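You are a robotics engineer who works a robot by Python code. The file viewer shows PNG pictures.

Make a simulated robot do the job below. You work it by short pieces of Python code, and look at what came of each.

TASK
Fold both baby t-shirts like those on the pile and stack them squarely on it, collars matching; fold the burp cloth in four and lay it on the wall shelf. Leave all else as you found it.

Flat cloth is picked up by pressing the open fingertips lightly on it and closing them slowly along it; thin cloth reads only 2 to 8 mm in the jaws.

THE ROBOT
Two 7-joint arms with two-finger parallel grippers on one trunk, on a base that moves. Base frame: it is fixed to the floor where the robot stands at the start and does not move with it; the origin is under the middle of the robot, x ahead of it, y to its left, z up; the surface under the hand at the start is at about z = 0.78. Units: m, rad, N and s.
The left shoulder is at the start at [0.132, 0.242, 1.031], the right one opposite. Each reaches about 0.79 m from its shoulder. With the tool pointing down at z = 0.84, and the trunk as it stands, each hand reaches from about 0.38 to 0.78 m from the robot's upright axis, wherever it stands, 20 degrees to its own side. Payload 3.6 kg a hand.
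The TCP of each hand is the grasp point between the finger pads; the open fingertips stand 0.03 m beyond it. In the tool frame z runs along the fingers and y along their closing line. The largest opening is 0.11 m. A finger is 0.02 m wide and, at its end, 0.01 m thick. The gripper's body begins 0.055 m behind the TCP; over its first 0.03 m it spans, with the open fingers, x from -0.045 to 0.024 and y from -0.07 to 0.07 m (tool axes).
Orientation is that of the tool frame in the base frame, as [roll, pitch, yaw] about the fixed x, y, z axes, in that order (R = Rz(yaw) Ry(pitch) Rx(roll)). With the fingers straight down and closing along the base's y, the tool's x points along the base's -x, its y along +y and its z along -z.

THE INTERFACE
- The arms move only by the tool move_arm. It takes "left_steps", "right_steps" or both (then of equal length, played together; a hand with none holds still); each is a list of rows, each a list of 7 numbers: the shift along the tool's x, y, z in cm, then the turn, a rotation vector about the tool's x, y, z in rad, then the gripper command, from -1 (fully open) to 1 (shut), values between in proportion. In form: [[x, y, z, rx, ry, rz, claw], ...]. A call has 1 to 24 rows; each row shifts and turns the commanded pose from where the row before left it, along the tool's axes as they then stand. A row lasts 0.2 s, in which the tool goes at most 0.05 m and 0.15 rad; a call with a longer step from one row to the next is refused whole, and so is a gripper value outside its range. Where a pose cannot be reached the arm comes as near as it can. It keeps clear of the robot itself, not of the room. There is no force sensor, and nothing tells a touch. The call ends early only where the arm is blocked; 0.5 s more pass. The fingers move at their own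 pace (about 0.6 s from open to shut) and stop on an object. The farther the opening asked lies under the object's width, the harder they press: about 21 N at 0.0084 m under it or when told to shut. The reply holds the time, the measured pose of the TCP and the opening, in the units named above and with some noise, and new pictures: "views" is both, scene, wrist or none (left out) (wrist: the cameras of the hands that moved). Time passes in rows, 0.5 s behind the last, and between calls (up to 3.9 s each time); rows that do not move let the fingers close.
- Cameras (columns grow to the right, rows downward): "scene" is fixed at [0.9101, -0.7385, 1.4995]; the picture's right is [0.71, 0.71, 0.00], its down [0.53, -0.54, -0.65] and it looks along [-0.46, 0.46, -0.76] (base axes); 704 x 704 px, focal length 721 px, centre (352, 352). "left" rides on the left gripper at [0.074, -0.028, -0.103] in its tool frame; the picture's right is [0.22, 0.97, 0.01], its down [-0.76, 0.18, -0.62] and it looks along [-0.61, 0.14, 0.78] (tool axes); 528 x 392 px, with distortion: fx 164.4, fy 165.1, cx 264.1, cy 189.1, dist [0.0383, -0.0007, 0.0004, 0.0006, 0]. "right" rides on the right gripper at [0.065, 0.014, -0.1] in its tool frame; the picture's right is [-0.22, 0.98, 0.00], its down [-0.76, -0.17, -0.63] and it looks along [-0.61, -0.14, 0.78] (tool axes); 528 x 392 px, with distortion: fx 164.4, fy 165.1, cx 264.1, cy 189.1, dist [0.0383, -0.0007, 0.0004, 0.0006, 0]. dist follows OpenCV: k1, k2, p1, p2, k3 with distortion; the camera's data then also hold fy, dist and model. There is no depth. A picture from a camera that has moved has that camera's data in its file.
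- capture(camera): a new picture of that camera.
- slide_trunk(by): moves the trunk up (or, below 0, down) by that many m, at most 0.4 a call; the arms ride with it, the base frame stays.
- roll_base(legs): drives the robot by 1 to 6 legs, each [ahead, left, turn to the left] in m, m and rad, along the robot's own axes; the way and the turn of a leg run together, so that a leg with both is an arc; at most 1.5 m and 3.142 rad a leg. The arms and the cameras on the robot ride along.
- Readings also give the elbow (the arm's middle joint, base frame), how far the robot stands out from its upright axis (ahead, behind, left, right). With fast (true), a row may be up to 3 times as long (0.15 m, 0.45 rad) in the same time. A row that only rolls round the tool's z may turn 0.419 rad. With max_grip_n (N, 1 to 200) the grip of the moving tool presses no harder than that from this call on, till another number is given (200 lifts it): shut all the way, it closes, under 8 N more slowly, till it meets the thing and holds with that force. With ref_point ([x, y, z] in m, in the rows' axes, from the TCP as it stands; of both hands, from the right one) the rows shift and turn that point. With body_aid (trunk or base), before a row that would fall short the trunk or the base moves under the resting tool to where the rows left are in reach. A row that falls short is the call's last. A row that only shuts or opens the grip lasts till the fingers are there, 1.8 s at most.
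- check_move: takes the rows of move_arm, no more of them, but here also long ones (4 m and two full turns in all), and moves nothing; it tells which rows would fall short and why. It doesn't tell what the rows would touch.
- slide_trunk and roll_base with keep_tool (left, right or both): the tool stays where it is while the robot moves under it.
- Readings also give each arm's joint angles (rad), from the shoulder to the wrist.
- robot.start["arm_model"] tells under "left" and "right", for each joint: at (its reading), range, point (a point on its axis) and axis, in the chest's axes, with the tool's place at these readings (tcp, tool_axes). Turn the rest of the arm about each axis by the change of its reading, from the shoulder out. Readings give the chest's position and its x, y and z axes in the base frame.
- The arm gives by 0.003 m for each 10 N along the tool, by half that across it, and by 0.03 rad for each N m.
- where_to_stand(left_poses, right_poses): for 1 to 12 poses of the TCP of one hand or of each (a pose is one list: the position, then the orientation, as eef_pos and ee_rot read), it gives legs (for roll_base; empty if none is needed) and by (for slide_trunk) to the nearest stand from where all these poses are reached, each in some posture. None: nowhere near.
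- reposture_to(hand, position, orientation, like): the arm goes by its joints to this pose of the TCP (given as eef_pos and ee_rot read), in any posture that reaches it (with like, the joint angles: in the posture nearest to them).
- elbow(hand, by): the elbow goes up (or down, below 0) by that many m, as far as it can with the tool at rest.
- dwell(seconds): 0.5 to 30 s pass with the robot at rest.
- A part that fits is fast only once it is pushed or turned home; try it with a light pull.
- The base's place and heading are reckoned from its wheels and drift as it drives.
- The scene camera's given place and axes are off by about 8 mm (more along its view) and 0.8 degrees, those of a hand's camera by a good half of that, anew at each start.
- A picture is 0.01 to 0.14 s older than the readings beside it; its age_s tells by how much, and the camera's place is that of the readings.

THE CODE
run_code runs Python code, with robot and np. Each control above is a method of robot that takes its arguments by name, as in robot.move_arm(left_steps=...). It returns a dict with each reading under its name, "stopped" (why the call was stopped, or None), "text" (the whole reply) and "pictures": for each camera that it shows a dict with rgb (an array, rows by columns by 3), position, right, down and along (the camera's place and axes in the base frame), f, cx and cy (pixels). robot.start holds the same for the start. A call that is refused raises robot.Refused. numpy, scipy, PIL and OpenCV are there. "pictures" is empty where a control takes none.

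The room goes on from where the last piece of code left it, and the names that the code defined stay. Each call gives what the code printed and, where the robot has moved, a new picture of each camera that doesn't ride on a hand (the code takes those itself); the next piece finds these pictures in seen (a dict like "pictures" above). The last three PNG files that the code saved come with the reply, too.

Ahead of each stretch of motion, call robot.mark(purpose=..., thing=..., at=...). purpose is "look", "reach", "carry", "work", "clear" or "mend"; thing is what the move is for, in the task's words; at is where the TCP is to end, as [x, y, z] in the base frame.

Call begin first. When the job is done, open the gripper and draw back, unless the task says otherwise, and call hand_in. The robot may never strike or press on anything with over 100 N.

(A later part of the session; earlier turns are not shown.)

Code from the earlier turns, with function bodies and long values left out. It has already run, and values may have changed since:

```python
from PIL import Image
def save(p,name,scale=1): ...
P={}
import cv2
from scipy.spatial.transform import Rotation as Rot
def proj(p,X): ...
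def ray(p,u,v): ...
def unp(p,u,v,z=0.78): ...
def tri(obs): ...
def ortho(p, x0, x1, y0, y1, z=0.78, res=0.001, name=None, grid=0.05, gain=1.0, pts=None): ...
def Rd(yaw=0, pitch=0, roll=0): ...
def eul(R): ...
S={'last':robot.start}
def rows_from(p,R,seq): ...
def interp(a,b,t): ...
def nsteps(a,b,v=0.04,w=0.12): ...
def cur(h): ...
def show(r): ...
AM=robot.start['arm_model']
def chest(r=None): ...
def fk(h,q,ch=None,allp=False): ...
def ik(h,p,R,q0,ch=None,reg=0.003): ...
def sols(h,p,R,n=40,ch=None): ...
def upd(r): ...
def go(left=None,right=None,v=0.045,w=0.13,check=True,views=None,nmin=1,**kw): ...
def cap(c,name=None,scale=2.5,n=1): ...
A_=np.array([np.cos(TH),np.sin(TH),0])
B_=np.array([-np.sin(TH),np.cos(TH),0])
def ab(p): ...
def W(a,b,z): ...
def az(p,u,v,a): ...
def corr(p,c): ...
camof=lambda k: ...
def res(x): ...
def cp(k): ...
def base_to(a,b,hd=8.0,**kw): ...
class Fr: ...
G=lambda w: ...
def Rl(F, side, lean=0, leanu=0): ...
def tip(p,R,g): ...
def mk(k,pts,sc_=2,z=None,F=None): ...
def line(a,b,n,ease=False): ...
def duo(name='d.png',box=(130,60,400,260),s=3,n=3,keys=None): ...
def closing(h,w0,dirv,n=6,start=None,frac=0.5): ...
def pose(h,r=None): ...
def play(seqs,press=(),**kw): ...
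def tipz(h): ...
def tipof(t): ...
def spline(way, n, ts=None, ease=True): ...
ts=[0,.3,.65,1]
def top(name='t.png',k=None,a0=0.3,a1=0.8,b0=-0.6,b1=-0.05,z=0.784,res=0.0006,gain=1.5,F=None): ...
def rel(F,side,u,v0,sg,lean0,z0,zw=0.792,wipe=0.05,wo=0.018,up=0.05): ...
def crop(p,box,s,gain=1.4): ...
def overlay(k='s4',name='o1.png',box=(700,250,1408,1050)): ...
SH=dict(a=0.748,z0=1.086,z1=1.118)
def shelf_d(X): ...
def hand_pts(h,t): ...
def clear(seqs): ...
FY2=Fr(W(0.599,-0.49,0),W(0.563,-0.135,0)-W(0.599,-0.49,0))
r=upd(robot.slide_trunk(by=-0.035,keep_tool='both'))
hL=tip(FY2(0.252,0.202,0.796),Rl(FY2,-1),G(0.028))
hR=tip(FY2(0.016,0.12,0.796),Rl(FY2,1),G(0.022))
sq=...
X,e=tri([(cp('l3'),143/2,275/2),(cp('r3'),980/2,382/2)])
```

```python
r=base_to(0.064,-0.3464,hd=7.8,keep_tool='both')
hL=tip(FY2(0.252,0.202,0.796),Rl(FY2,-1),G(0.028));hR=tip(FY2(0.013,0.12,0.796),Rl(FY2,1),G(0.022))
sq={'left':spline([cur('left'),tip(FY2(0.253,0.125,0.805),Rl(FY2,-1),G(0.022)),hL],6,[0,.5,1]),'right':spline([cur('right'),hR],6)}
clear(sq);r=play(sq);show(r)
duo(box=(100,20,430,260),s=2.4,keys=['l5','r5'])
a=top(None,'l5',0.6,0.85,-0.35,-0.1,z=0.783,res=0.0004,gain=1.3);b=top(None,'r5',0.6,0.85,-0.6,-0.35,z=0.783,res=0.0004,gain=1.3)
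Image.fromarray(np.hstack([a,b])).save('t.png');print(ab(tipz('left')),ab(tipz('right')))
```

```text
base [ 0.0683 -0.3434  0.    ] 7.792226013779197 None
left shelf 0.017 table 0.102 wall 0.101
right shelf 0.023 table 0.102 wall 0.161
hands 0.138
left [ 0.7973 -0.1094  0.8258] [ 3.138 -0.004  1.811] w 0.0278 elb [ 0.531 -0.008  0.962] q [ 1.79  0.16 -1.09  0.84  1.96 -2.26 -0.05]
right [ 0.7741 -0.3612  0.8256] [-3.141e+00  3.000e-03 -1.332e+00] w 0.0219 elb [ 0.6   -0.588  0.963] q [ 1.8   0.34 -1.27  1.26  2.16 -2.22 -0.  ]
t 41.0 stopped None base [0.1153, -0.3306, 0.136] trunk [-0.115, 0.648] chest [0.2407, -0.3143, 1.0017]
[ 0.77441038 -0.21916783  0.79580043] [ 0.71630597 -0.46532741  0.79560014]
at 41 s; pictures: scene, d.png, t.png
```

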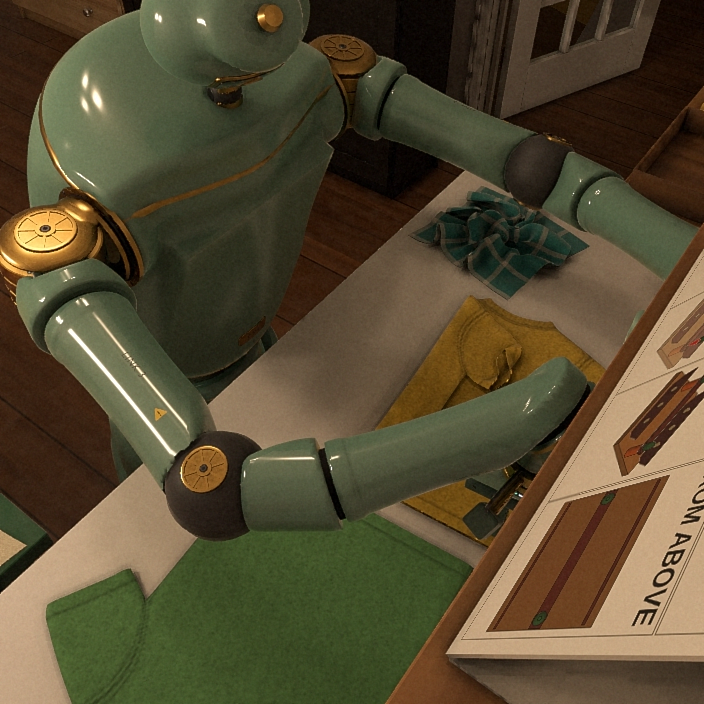

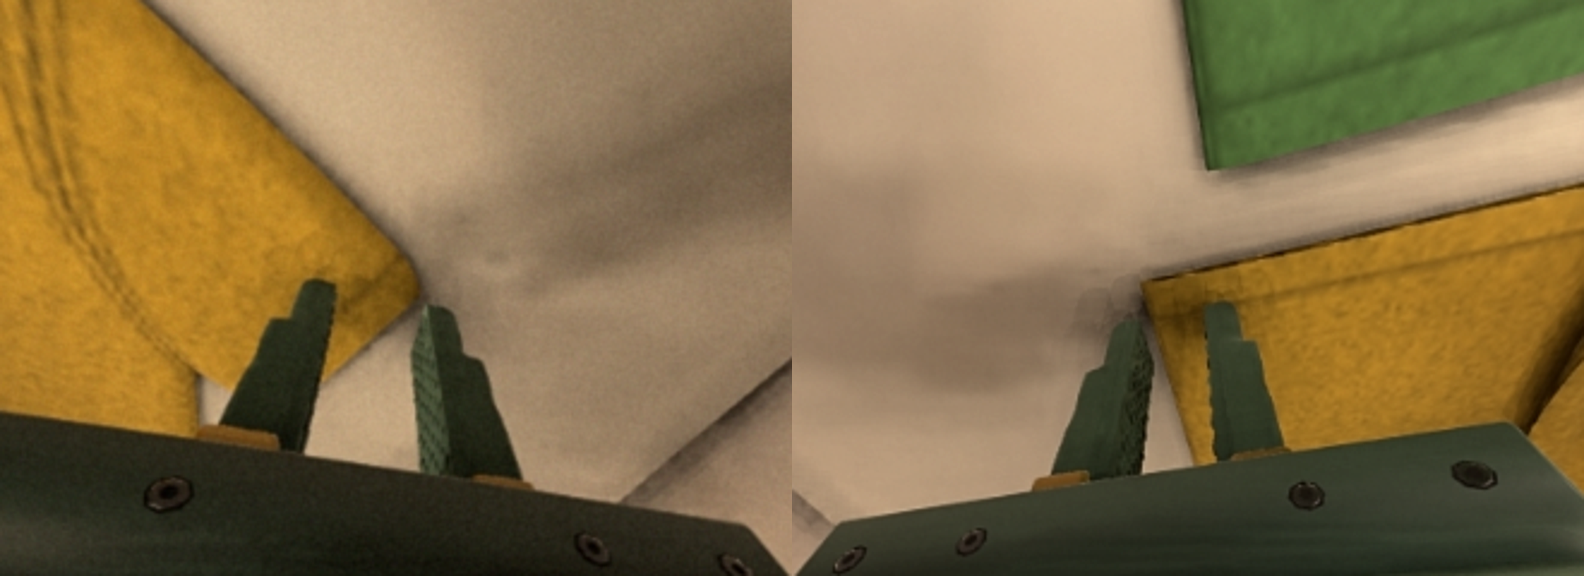

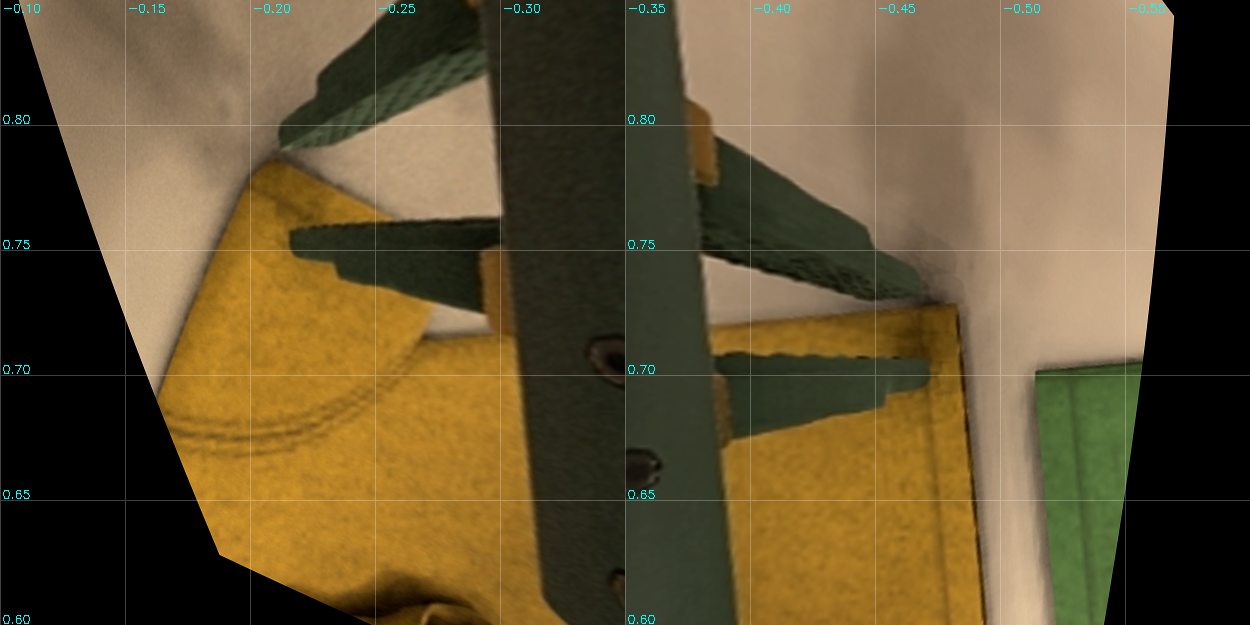

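```python
def closing(start,w0,dirv,n=5,frac=0.5):
    p,R,_=start;seq=[]
    for i in range(n+1):
        seq.append((p+dirv*w0*frac*min(1,(i+1)/n),R,G(w0*(1-i/n))))
    seq.append(seq[-1]);return seq
gL=tip(FY2(0.257,0.201,0.777),Rl(FY2,-1),G(0.028));gR=tip(FY2(0.011,0.122,0.7775),Rl(FY2,1),G(0.022))
robot.mark(purpose='work',thing='yellow t-shirt, fold the far side in',at=FY2(0.257,-0.04,0.825).tolist())
sL=line(cur('left'),gL,3,True)+closing(gL,0.028,-FY2.v);sR=line(cur('right'),gR,3,True)+closing(gR,0.022,-FY2.v)
sL+=line(sL[-1],tip(FY2(0.257,0.175,0.805),Rl(FY2,-1,10),1),3);sR+=line(sR[-1],tip(FY2(0.011,0.105,0.798),Rl(FY2,1,10),1),3)
sq={'left':sL,'right':sR};clear(sq);r=play(sq);show(r)
duo()
```

```text
left shelf 0.022 table 0.083 wall 0.102
right shelf 0.033 table 0.084 wall 0.159
hands 0.15
left [ 0.7649 -0.1112  0.8346] [2.972 0.005 1.81 ] w 0.0027 elb [0.51  0.047 0.94 ] q [ 1.71  0.34 -1.09  1.32  1.91 -2.25  0.18]
right [ 0.756  -0.3658  0.8282] [-2.965 -0.003 -1.33 ] w 0.0 elb [ 0.592 -0.623  0.948] q [ 1.74  0.45 -1.22  1.56  1.98 -2.14  0.09]
t 44.5 stopped None base [0.1153, -0.3306, 0.136] trunk [-0.115, 0.648] chest [0.2405, -0.3143, 1.0022]
at 44 s; pictures: scene, d.png
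```

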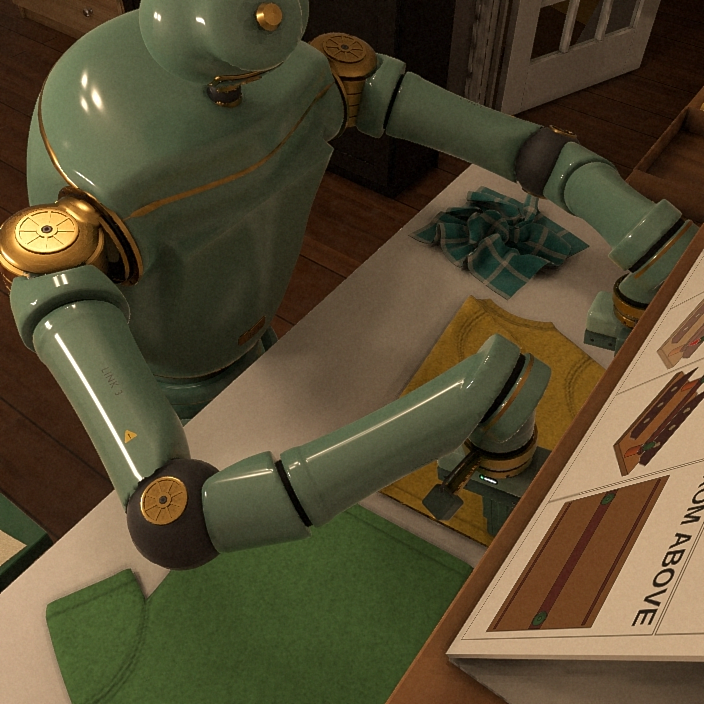

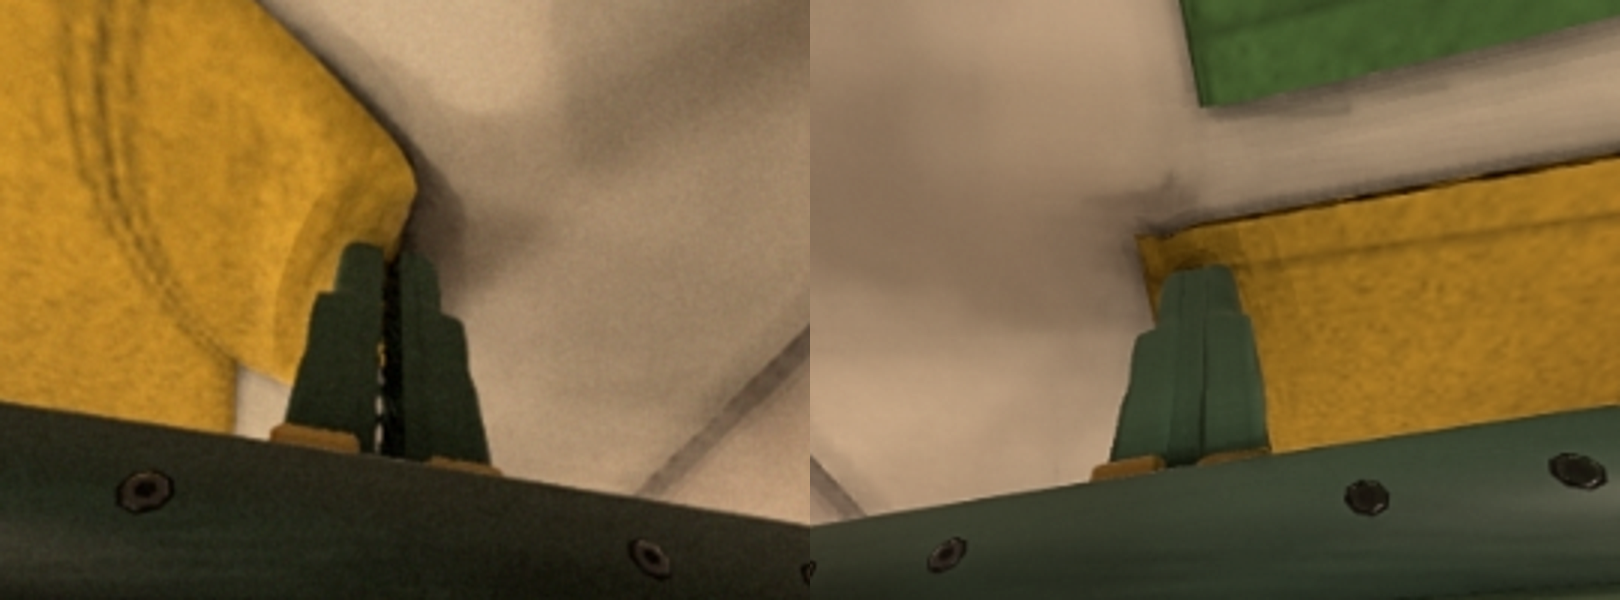

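```python
X=unp(cp('rx'),130+(1138-810)/3,60+236/3,0.783);print(FY2.inv(X))
X=unp(cp('rx'),130+(1156-810)/3,60+320/3,0.783);print(FY2.inv(X))
print(FY2.inv(tipz('right')))
```

```text
[-0.00347577  0.12633133  0.783     ]
[0.02632943 0.12974397 0.783     ]
[0.01238072 0.10577424 0.79866669]
at 44 s; pictures: none, as the robot has not moved
```

```python
robot.mark(purpose='mend',thing='yellow t-shirt, far hem corner',at=FY2(0.011,0.108,0.808).tolist())
gR=tip(FY2(0.011,0.108,0.7775),Rl(FY2,1),G(0.028))
hR=tip(FY2(0.011,0.108,0.793),Rl(FY2,1),G(0.028))
sR=line(cur('right'),hR,2)+line(hR,gR,2,True)+[gR]+closing(gR,0.028,-FY2.v,n=6)
sR+=line(sR[-1],tip(FY2(0.011,0.092,0.798),Rl(FY2,1,10),1),3)
r=play({'right':sR});show(r)
duo()
```

```text
left [ 0.7651 -0.1111  0.8351] [2.974 0.005 1.81 ] w 0.0027 elb [0.51  0.047 0.94 ] q [ 1.71  0.34 -1.09  1.32  1.92 -2.25  0.18]
right [ 0.7428 -0.3713  0.8272] [-2.972e+00  2.000e-03 -1.326e+00] w 0.0041 elb [ 0.589 -0.634  0.95 ] q [ 1.74  0.49 -1.24  1.63  2.   -2.13  0.12]
t 48.6 stopped None base [0.1153, -0.3306, 0.136] trunk [-0.115, 0.648] chest [0.2402, -0.3144, 1.0021]
at 49 s; pictures: scene, d.png
```

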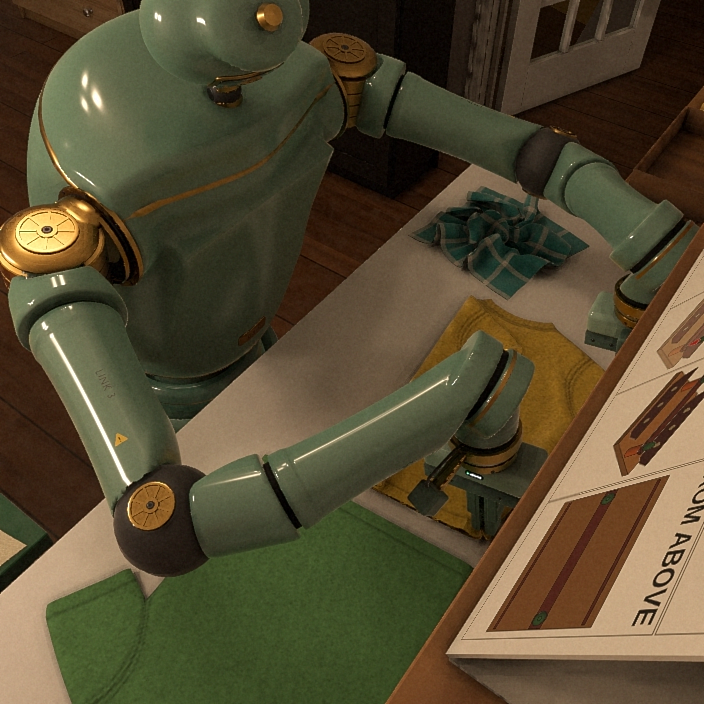

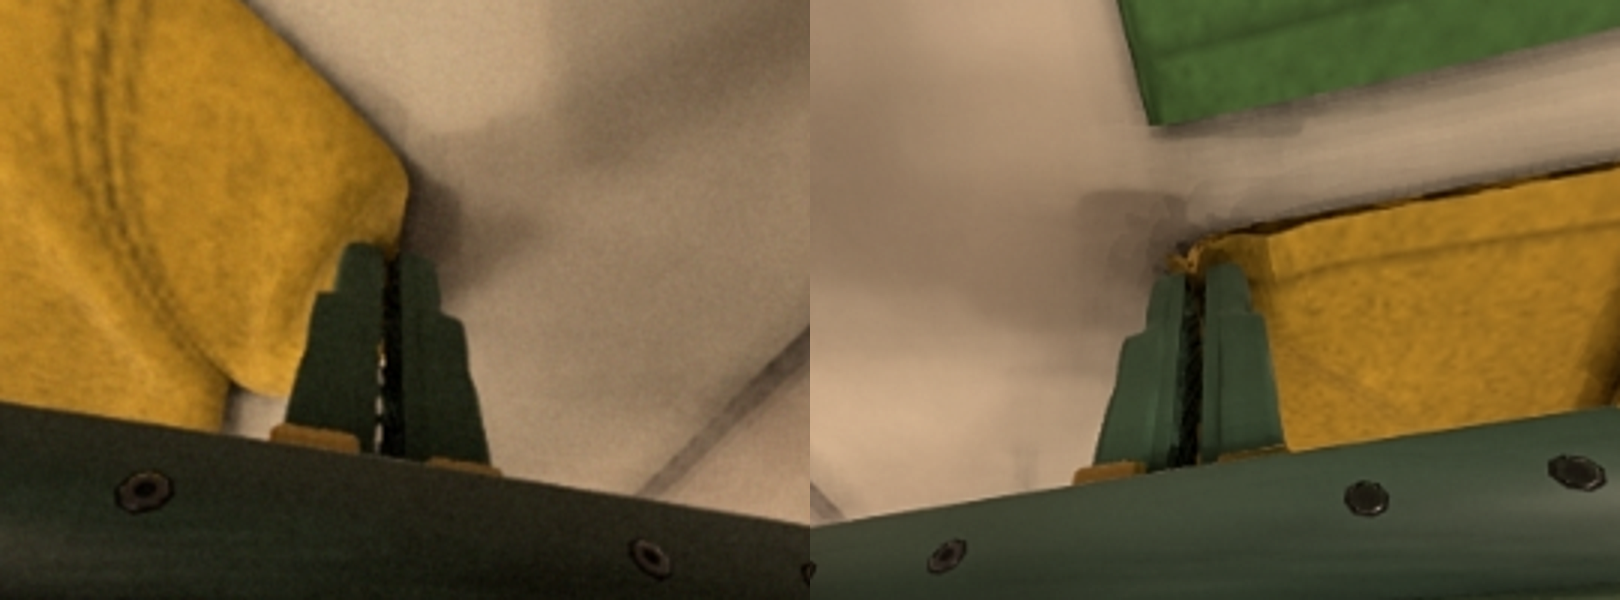

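```python
robot.mark(purpose='work',thing='yellow t-shirt, fold the far side in',at=FY2(0.257,-0.055,0.827).tolist())
wl=[cur('left'),tip(FY2(0.257,0.12,0.85),Rl(FY2,-1,20),1),tip(FY2(0.257,0.03,0.855),Rl(FY2,-1,32),1),tip(FY2(0.257,-0.036,0.806),Rl(FY2,-1,40),1)]
wr=[cur('right'),tip(FY2(0.011,0.083,0.803),Rl(FY2,1,20),1),tip(FY2(0.011,0.067,0.803),Rl(FY2,1,32),1),tip(FY2(0.011,0.054,0.795),Rl(FY2,1,40),1)]
sq={'left':spline(wl,12,ts),'right':spline(wr,12,ts)};clear(sq);r=play(sq);show(r)
duo(box=(100,20,430,260),s=2.4);top();
```

```text
left shelf 0.022 table 0.047 wall 0.153
right shelf 0.072 table 0.036 wall 0.208
hands 0.145
CHECK left hand would fall short: row 12 (row 12: joint 4 at its end (1 is at the shoulder); short by 0.01 m and 0.017 rad; the last pose is in reach with the trunk moved by 0.05 m; with body_aid the robot looks for a place from which the rows are in reach)
Traceback (most recent call last):
  File "code29", line 5, in <module>
    sq={'left':spline(wl,12,ts),'right':spline(wr,12,ts)};clear(sq);r=play(sq);show(r)
                                                                      ~~~~^^^^
  File "code19", line 9, in play
    r=_play(seqs,**kw)
  File "code9", line 14, in play
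    if not dry: raise RuntimeError('not in reach')
                ^^^^^^^^^^^^^^^^^^^^^^^^^^^^^^^^^^
RuntimeError: not in reach
at 49 s; pictures: scene
```

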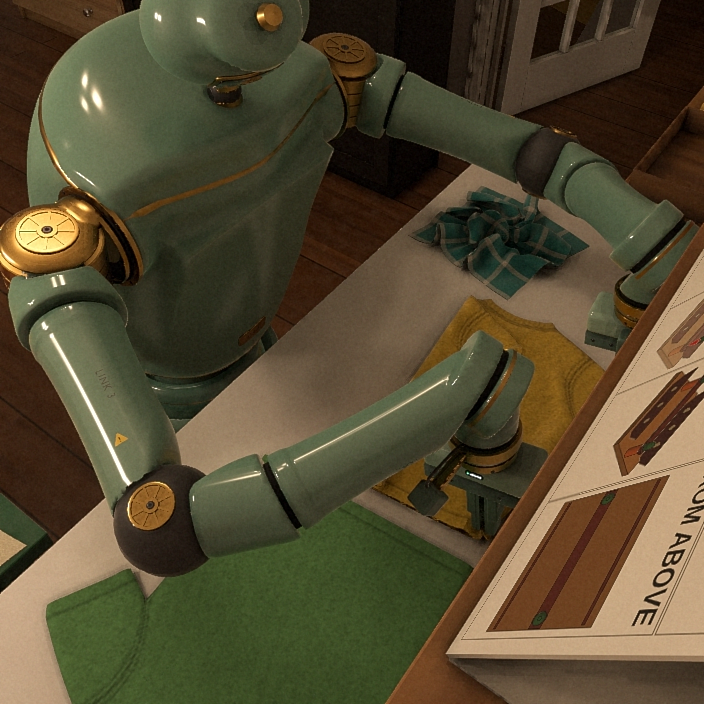

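```python
wl=[cur('left'),tip(FY2(0.257,0.12,0.85),Rl(FY2,-1,20),1),tip(FY2(0.257,0.03,0.855),Rl(FY2,-1,26),1),tip(FY2(0.257,-0.036,0.806),Rl(FY2,-1,28),1)]
sq={'left':spline(wl,12,ts),'right':spline(wr,12,ts)};clear(sq);r=play(sq);show(r)
duo(box=(100,20,430,260),s=2.4);top();
```

```text
left shelf 0.022 table 0.069 wall 0.153
right shelf 0.072 table 0.036 wall 0.208
hands 0.146
left [ 0.5523 -0.1642  0.8306] [ 2.648 -0.003  1.81 ] w 0.0027 elb [0.486 0.102 0.978] q [ 1.87  0.55 -1.49  2.43  1.95 -2.31  1.19]
right [ 0.6927 -0.3827  0.8187] [-2.445  0.    -1.333] w 0.0038 elb [ 0.554 -0.693  0.901] q [ 1.53  0.68 -1.23  2.23  1.34 -2.    0.35]
t 56.3 stopped None base [0.1153, -0.3306, 0.136] trunk [-0.115, 0.648] chest [0.2406, -0.3142, 1.001]
at 56 s; pictures: scene, d.png, t.png
```

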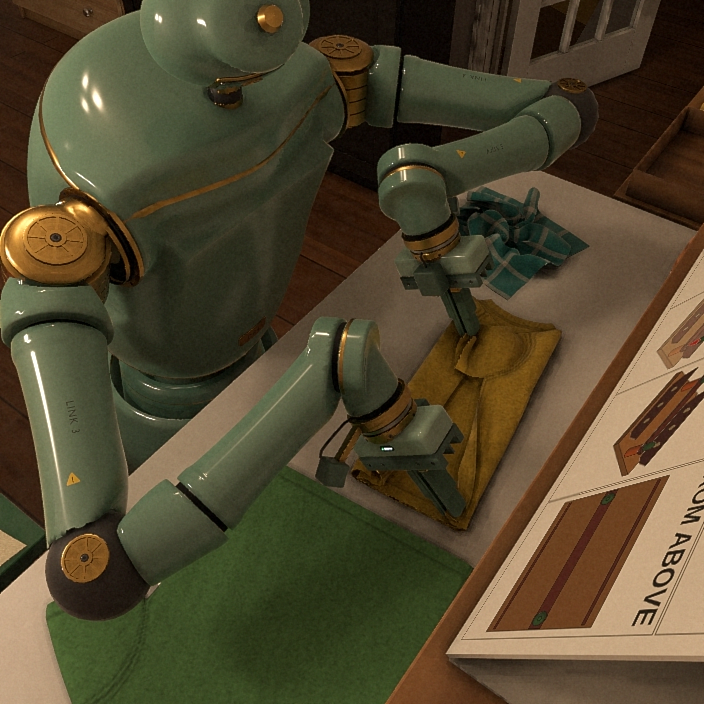

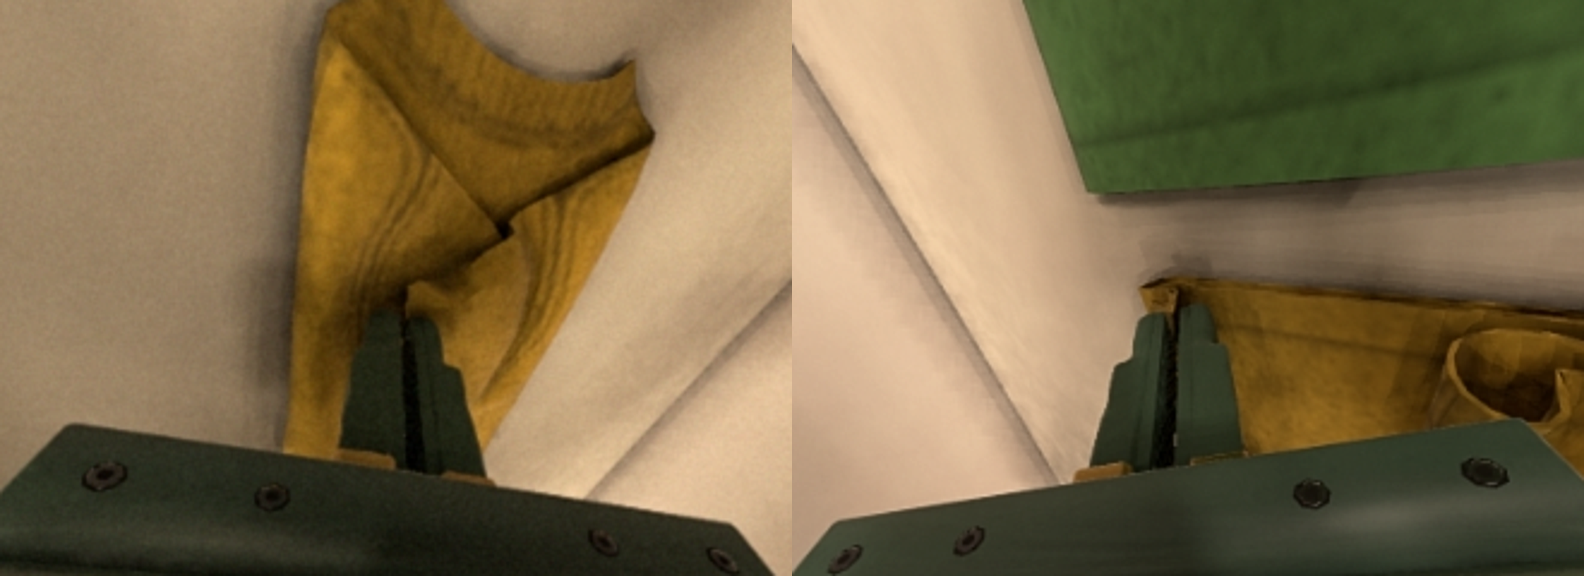

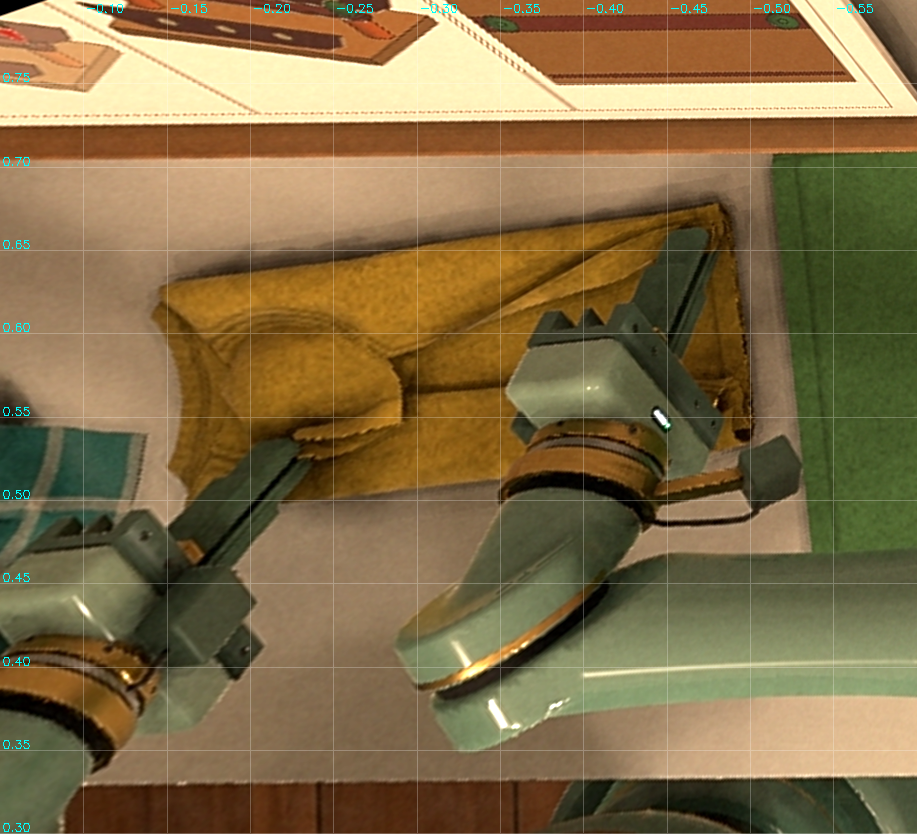

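```python
robot.mark(purpose='clear',thing='yellow t-shirt',at=FY2(0.257,-0.075,0.88).tolist())
sq={'left':rel(FY2,-1,0.257,-0.036,-1,28,0.803,zw=0.798,wipe=0.02,wo=0.016,up=0.055),'right':rel(FY2,1,0.013,0.054,-1,40,0.794,zw=0.787,wipe=0.045,wo=0.014,up=0.055)}
clear(sq);r=play(sq);show(r)
duo(box=(100,20,430,260),s=2.4);top();
```

```text
left shelf 0.196 table 0.074 wall 0.368
right shelf 0.115 table 0.046 wall 0.278
hands 0.145
Traceback (most recent call last):
  File "code31", line 4, in <module>
    clear(sq);r=play(sq);show(r)
                ~~~~^^^^
  File "code19", line 9, in play
    r=_play(seqs,**kw)
  File "code9", line 17, in play
    r=upd(robot.move_arm(**{h+'_steps':x[i:i+24] for h,x in rows.items()},**kw))
          ~~~~~~~~~~~~~~^^^^^^^^^^^^^^^^^^^^^^^^^^^^^^^^^^^^^^^^^^^^^^^^^^^^^^^
Refused: row 2 steps farther than a row can; nothing moved
at 56 s; pictures: scene
```

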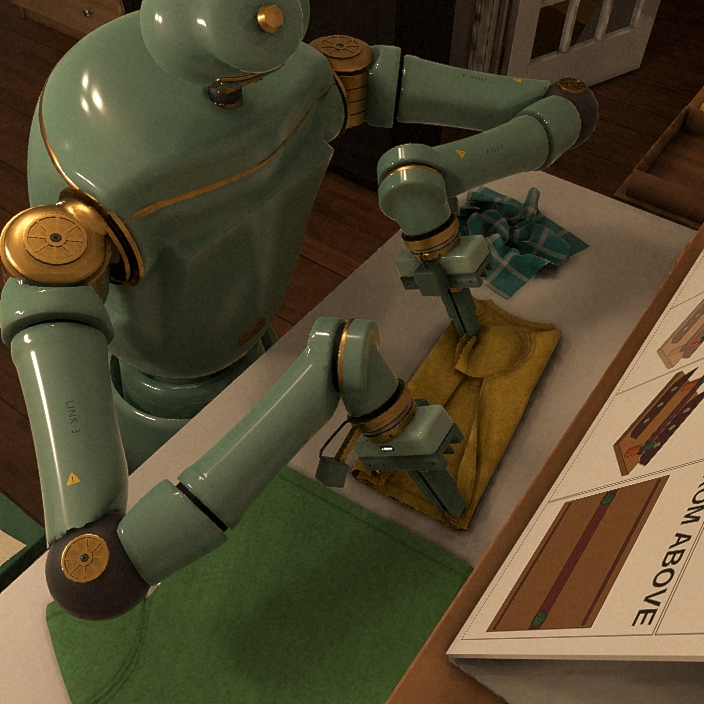

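```python
def dens(seqs,v=0.048,w=0.145):
    prev={h:cur(h) for h in seqs};out={h:[] for h in seqs}
    for i in range(len(next(iter(seqs.values())))):
        n=max(nsteps(prev[h],seqs[h][i],v,w) for h in seqs)
        for h in seqs: out[h]+=line(prev[h],seqs[h][i],n);prev[h]=seqs[h][i]
    return out
_play2=play
def play(seqs,**kw): return _play2(dens(seqs),**kw)
r=play(sq);show(r)
duo(box=(100,20,430,260),s=2.4);top();
```

```text
left [ 0.5282 -0.1697  0.8832] [3.140e+00 2.000e-03 1.813e+00] w 0.0159 elb [0.479 0.11  1.018] q [ 1.99  0.58 -1.35  2.19  2.52 -2.17  0.94]
right [ 0.6418 -0.3936  0.8708] [-3.138e+00  2.000e-03 -1.326e+00] w 0.0138 elb [ 0.579 -0.671  1.005] q [ 1.95  0.62 -1.37  1.93  2.42 -2.19  0.42]
t 58.4 stopped None base [0.1153, -0.3306, 0.136] trunk [-0.115, 0.648] chest [0.2402, -0.3144, 1.0024]
at 58 s; pictures: scene, d.png, t.png
```

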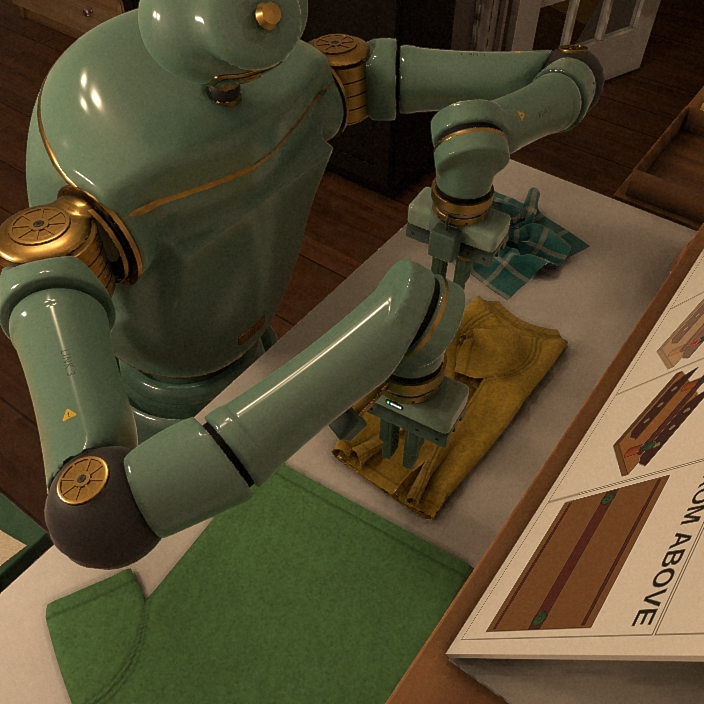

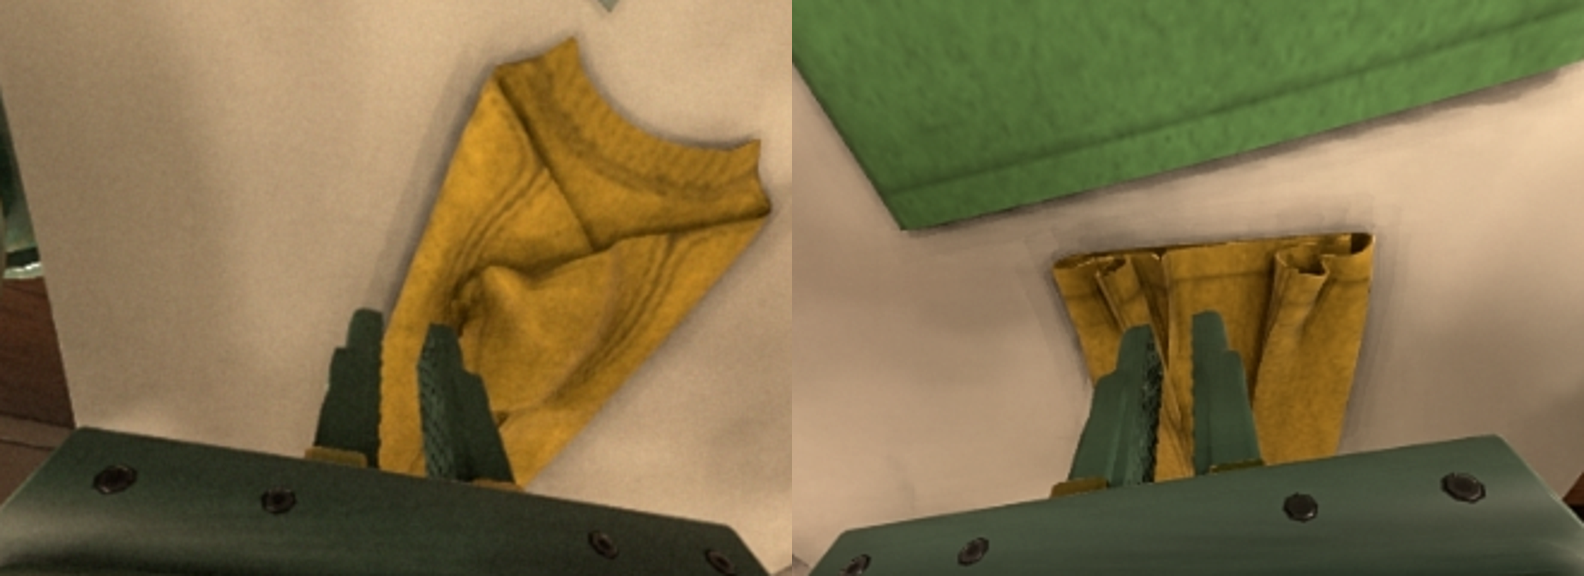

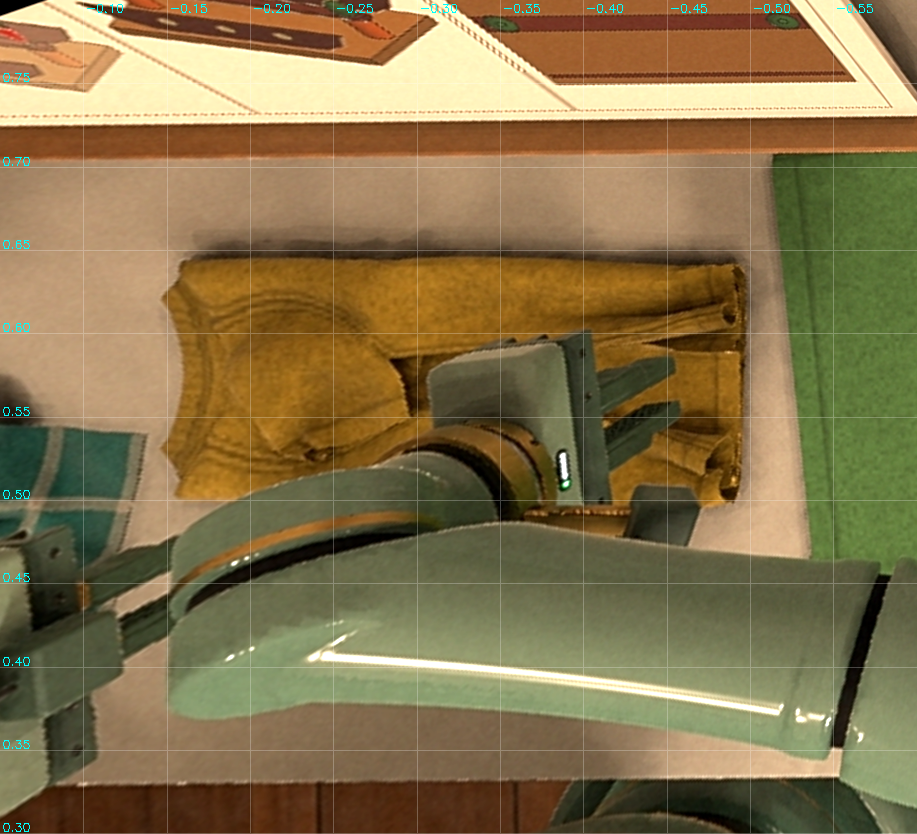

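```python
P['l6']=cap('left',n=4);P['r6']=cap('right',n=4)
a=top(None,'l6',0.45,0.7,-0.32,-0.08,z=0.786,res=0.0004,gain=1.3);b=top(None,'r6',0.45,0.7,-0.56,-0.32,z=0.786,res=0.0004,gain=1.3)
Image.fromarray(np.hstack([a,b])).save('t.png')
FH=Fr(W(0,0,0),A_)
def HL(a,b,z,lean,g,lu=-3): return tip(W(a,b,z),Rl(FH,-1,lean,lu),g)
def HR(a,b,z,lean,g,lu=15): return tip(W(a,b,z),Rl(FH,1,lean,lu),g)
def chk(seqs):
    rows={h+'_steps':rows_from(*pose(h),s) for h,s in seqs.items()}
    print(robot.check_move(**rows)['text'])
aL,aR=0.63,0.517
sq={'left':[tip(W(0.60,-0.19,0.85),Rd(-130),0),HL(aL,-0.168,0.81,12,0),HL(aL,-0.168,0.783,12,0),HL(aL,-0.25,0.88,5,0),HL(aL,-0.33,0.9,0,0),HL(aL,-0.41,0.88,-8,0),HL(aL,-0.47,0.81,-15,0),HL(aL,-0.475,0.785,-15,0)],
'right':[tip(W(0.53,-0.38,0.85),Rd(50),0),HR(aR,-0.168,0.81,12,0),HR(aR,-0.168,0.783,12,0),HR(aR,-0.25,0.88,5,0),HR(aR,-0.33,0.9,0,0),HR(aR,-0.41,0.88,-8,0),HR(aR,-0.47,0.81,-15,0),HR(aR,-0.475,0.785,-15,0)]}
clear(sq);chk(sq)
for h in sq:
    q=np.array(S['last'][h+'_joint angles'])
    for t in sq[h]:
        q,e=ik(h,t[0],t[1],q);print(h,q.round(2),round(e,4),ab(fk(h,q,allp=True)[2][3]).round(2))
```

```text
left shelf 0.043 table 0.069 wall 0.214
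right shelf 0.166 table 0.062 wall 0.34
hands 0.045
left hand would fall short: row 7, 8 (row 7: joint 2 at its end (1 is at the shoulder); short by 0.03 m and 0.035 rad; no clear posture reaches the last pose from here; it does with the base 0.2 m ahead and 0.0 to the left; with body_aid the robot looks for a place from which the rows are in reach)
right hand would fall short: row 2, 3 (row 2: joint 2 at its end (1 is at the shoulder); short by 0.022 m and 0.087 rad; another posture of the arm reaches the last pose; with body_aid the robot looks for a place from which the rows are in reach)
left [ 1.72  0.59 -1.05  1.87  2.64 -2.68 -0.05] 0.0001 [0.48 0.05 0.95]
left [ 1.38  0.54 -0.66  1.75  2.6  -2.84 -0.91] 0.0001 [0.46 0.04 0.87]
left [ 1.29  0.52 -0.61  1.76  2.51 -2.84 -0.96] 0.0 [0.45 0.03 0.85]
left [ 1.76  0.37 -0.98  1.61  2.71 -2.77 -0.74] 0.0 [ 0.51 -0.01  0.96]
left [ 1.9   0.12 -1.1   1.38  2.71 -2.77 -0.68] 0.0 [ 0.53 -0.09  1.  ]
left [ 1.94 -0.21 -1.18  1.    2.62 -2.83 -0.7 ] 0.0 [ 0.51 -0.2   1.01]
left [ 2.   -0.38 -1.57  0.79  2.4  -2.3  -1.14] 0.0236 [ 0.49 -0.25  1.01]
left [ 1.94 -0.38 -1.57  0.8   2.33 -2.24 -1.17] 0.027 [ 0.49 -0.25  1.  ]
right [ 2.19  0.35 -1.6   1.94  2.41 -1.87  1.44] 0.0001 [ 0.5  -0.67  1.07]
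right [ 2.04 -0.38 -1.57  1.38  2.21 -2.18  2.53] 0.029 [ 0.49 -0.44  1.02]
right [ 1.93 -0.38 -1.57  1.39  2.13 -2.22  2.55] 0.0291 [ 0.49 -0.44  0.99]
right [ 2.16 -0.14 -1.45  1.68  2.37 -2.24  2.61] 0.0 [ 0.51 -0.52  1.07]
right [ 2.14  0.16 -1.36  1.99  2.39 -2.22  2.61] 0.0 [ 0.52 -0.61  1.07]
right [ 1.94  0.51 -1.21  2.28  2.29 -2.18  2.48] 0.0 [ 0.5  -0.72  1.01]
right [ 1.53  0.81 -1.05  2.45  1.98 -2.02  2.14] 0.0001 [ 0.43 -0.8   0.92]
right [ 1.43  0.84 -1.04  2.46  1.87 -1.99  2.08] 0.0 [ 0.42 -0.8   0.9 ]
at 58 s; pictures: scene, t.png
```

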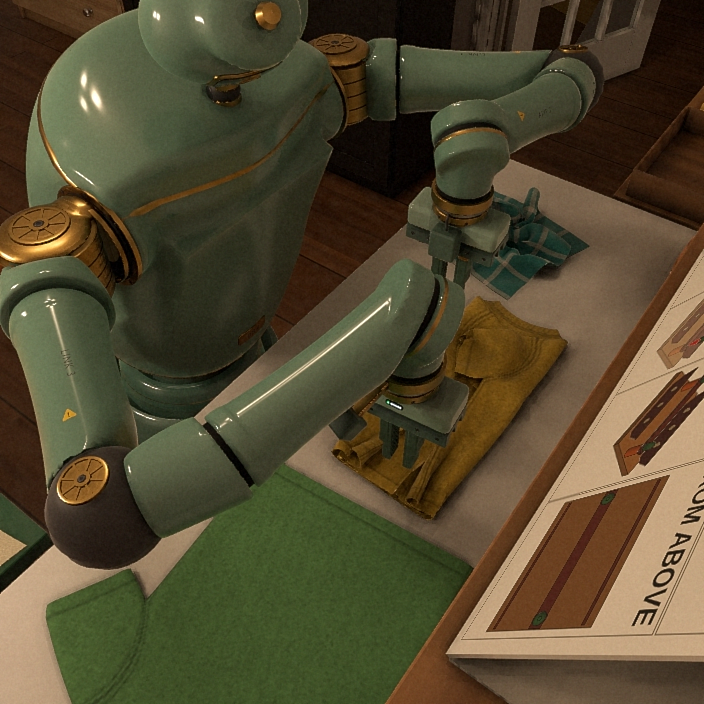

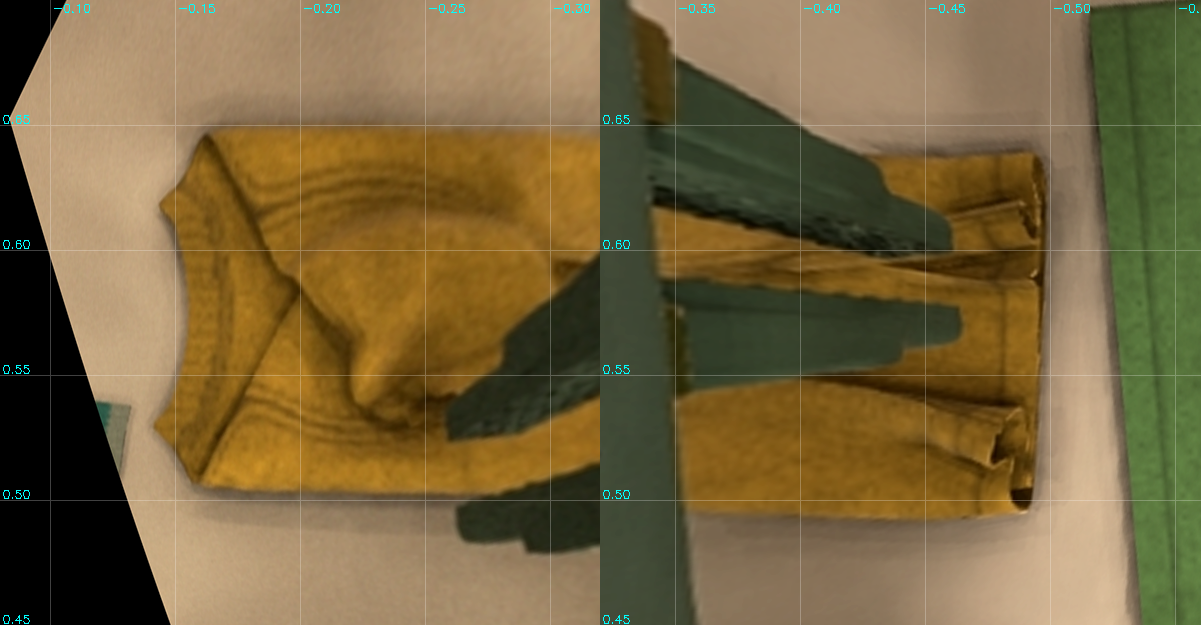

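```python
def chest_at(a,b,hd):
    x,y,h=S['last']['robot x, y, heading'];c,C=chest();Rz=Rot.from_euler('z',np.radians(hd)-h).as_matrix()
    return (W(a,b,0)+Rz@(c-np.array([x,y,0])),Rz@C)
def trial(sq,a,b,hd,verbose=False,q0=None):
    ch=chest_at(a,b,hd);out=[]
    for h in sq:
        lo,hi=np.array(AM[h]['range']).T
        q=np.array(S['last'][h+'_joint angles']) if q0 is None else q0[h];E=0;m=[]
        for t in sq[h]:
            q,e=ik(h,t[0],t[1],q,ch);E=max(E,e);m.append([q[1]-lo[1],q[3]-0.5,hi[3]-q[3],hi[6]-abs(q[6])])
            if verbose:print(h,q.round(2),round(e,4),ab(fk(h,q,ch,allp=True)[2][3]).round(2))
        out.append((h[0],round(E,3),np.min(m,0).round(2)))
    return out
sq={h:s[1:] for h,s in sq.items()}
for hd in (0,-10,-20,-30):
    for b in (-0.35,-0.28,-0.21):
        print(hd,b,trial(sq,0.06,b,hd))
```

```text
0 -0.35 [('l', np.float64(0.0), array([0.13, 0.37, 0.65, 2.06])), ('r', np.float64(0.081), array([0.02, 0.94, 0.23, 0.59]))]
0 -0.28 [('l', np.float64(0.031), array([0.02, 0.16, 0.67, 1.84])), ('r', np.float64(0.022), array([0.02, 0.94, 0.19, 0.51]))]
0 -0.21 [('l', np.float64(0.084), array([0.02, 0.11, 0.74, 1.83])), ('r', np.float64(0.0), array([0.11, 1.13, 0.22, 0.72]))]
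-10 -0.35 [('l', np.float64(0.0), array([0.51, 0.75, 0.51, 2.07])), ('r', np.float64(0.139), array([0.02, 0.96, 0.43, 0.8 ]))]
-10 -0.28 [('l', np.float64(0.0), array([0.2 , 0.34, 0.5 , 2.23])), ('r', np.float64(0.08), array([0.02, 1.  , 0.38, 0.74]))]
-10 -0.21 [('l', np.float64(0.026), array([ 0.02, -0.02,  0.55,  1.84])), ('r', np.float64(0.021), array([0.02, 1.01, 0.39, 0.67]))]
-20 -0.35 [('l', np.float64(0.0), array([0.84, 1.04, 0.42, 1.28])), ('r', np.float64(0.195), array([0.02, 0.95, 0.63, 0.95]))]
-20 -0.28 [('l', np.float64(0.0), array([0.61, 0.74, 0.38, 1.47])), ('r', np.float64(0.136), array([0.02, 1.  , 0.58, 0.91]))]
-20 -0.21 [('l', np.float64(0.0), array([0.27, 0.27, 0.4 , 2.38])), ('r', np.float64(0.078), array([0.02, 1.01, 0.59, 0.87]))]
-30 -0.35 [('l', np.float64(0.0), array([1.12, 1.27, 0.36, 1.86])), ('r', np.float64(0.247), array([0.02, 0.97, 0.78, 1.08]))]
-30 -0.28 [('l', np.float64(0.0), array([0.92, 1.02, 0.31, 1.49])), ('r', np.float64(0.189), array([0.02, 0.94, 0.81, 1.07]))]
-30 -0.21 [('l', np.float64(0.0), array([0.7 , 0.69, 0.29, 1.59])), ('r', np.float64(0.132), array([0.02, 1.  , 0.81, 1.05]))]
at 58 s; pictures: none, as the robot has not moved
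```

```python
aL,aR=0.630,0.520
for l0,l1,lu in [(3,-13,8),(4,-12,9),(2,-14,10)]:
    sq={'left':[tip(W(0.60,-0.19,0.85),Rd(-130),0),HL(aL,-0.172,0.81,10,0),HL(aL,-0.172,0.783,10,0),HL(aL,-0.25,0.88,5,0,0),HL(aL,-0.33,0.9,0,0,3),HL(aL,-0.41,0.88,-8,0,5),HL(aL-.005,-0.47,0.81,l1,0,lu),HL(aL-.005,-0.475,0.785,l1,0,lu)],
    'right':[tip(W(0.53,-0.38,0.85),Rd(50),0),HR(aR,-0.170,0.81,l0,0,10),HR(aR,-0.170,0.783,l0,0,10),HR(aR,-0.25,0.88,3,0,12),HR(aR,-0.33,0.9,0,0),HR(aR,-0.41,0.88,-8,0),HR(aR-.005,-0.47,0.81,-15,0),HR(aR-.005,-0.475,0.785,-15,0)]}
    clear(sq);chk(sq)
```

```text
left shelf 0.046 table 0.066 wall 0.215
right shelf 0.166 table 0.062 wall 0.34
hands 0.03
every row is in reach
left shelf 0.046 table 0.067 wall 0.215
right shelf 0.166 table 0.062 wall 0.34
hands 0.026
every row is in reach
left shelf 0.046 table 0.063 wall 0.215
right shelf 0.166 table 0.062 wall 0.34
hands 0.022
every row is in reach
at 58 s; pictures: scene
```

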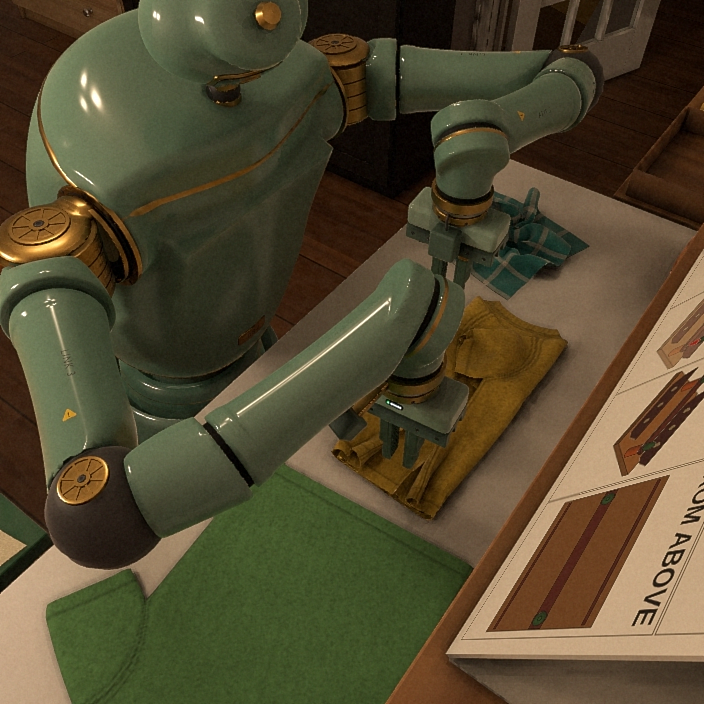

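```python
hL=HL(0.632,-0.172,0.808,10,G(0.034));hR=HR(0.518,-0.170,0.808,6,G(0.034),10)
wl=[cur('left'),tip(W(0.60,-0.19,0.85),Rd(-135),G(0.03)),HL(0.632,-0.172,0.825,10,G(0.034)),hL]
wr=[cur('right'),tip(W(0.53,-0.39,0.85),Rd(55),G(0.025)),HR(0.518,-0.215,0.835,4,G(0.034),10),hR]
sq={'left':spline(wl,14,[0,.4,.75,1]),'right':spline(wr,14,[0,.4,.78,1])};sq=dens(sq);clear(sq);print(len(sq['left']))
robot.mark(purpose='reach',thing='yellow t-shirt, shoulder corners',at=hL[0].tolist())
r=play(sq);show(r)
duo(box=(100,20,430,260),s=2.4,keys=['l7','r7'])
a=top(None,'l7',0.45,0.7,-0.3,-0.08,z=0.786,res=0.0004,gain=1.3);b=top(None,'r7',0.45,0.7,-0.3,-0.08,z=0.786,res=0.0004,gain=1.3)
Image.fromarray(np.hstack([a,b])).save('t.png');print(ab(tipz('left')),ab(tipz('right')))
```

```text
left shelf 0.062 table 0.099 wall 0.213
right shelf 0.123 table 0.101 wall 0.305
hands 0.043
21
left [ 0.6505 -0.077   0.8379] [2.972 0.054 0.145] w 0.0335 elb [0.452 0.128 0.912] q [ 1.56  0.64 -0.93  1.74  2.39 -2.42 -1.2 ]
right [ 0.5339 -0.0936  0.8384] [-3.035  0.176 -3.009] w 0.034 elb [ 0.539 -0.365  1.034] q [ 2.08 -0.41 -1.6   1.27  2.24 -2.03  2.37]
t 63.0 stopped None base [0.1153, -0.3306, 0.136] trunk [-0.115, 0.648] chest [0.2403, -0.3142, 1.0015]
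[ 0.6318843  -0.17185467  0.80837349] [ 0.52087791 -0.17022199  0.80903108]
at 63 s; pictures: scene, d.png, t.png
```

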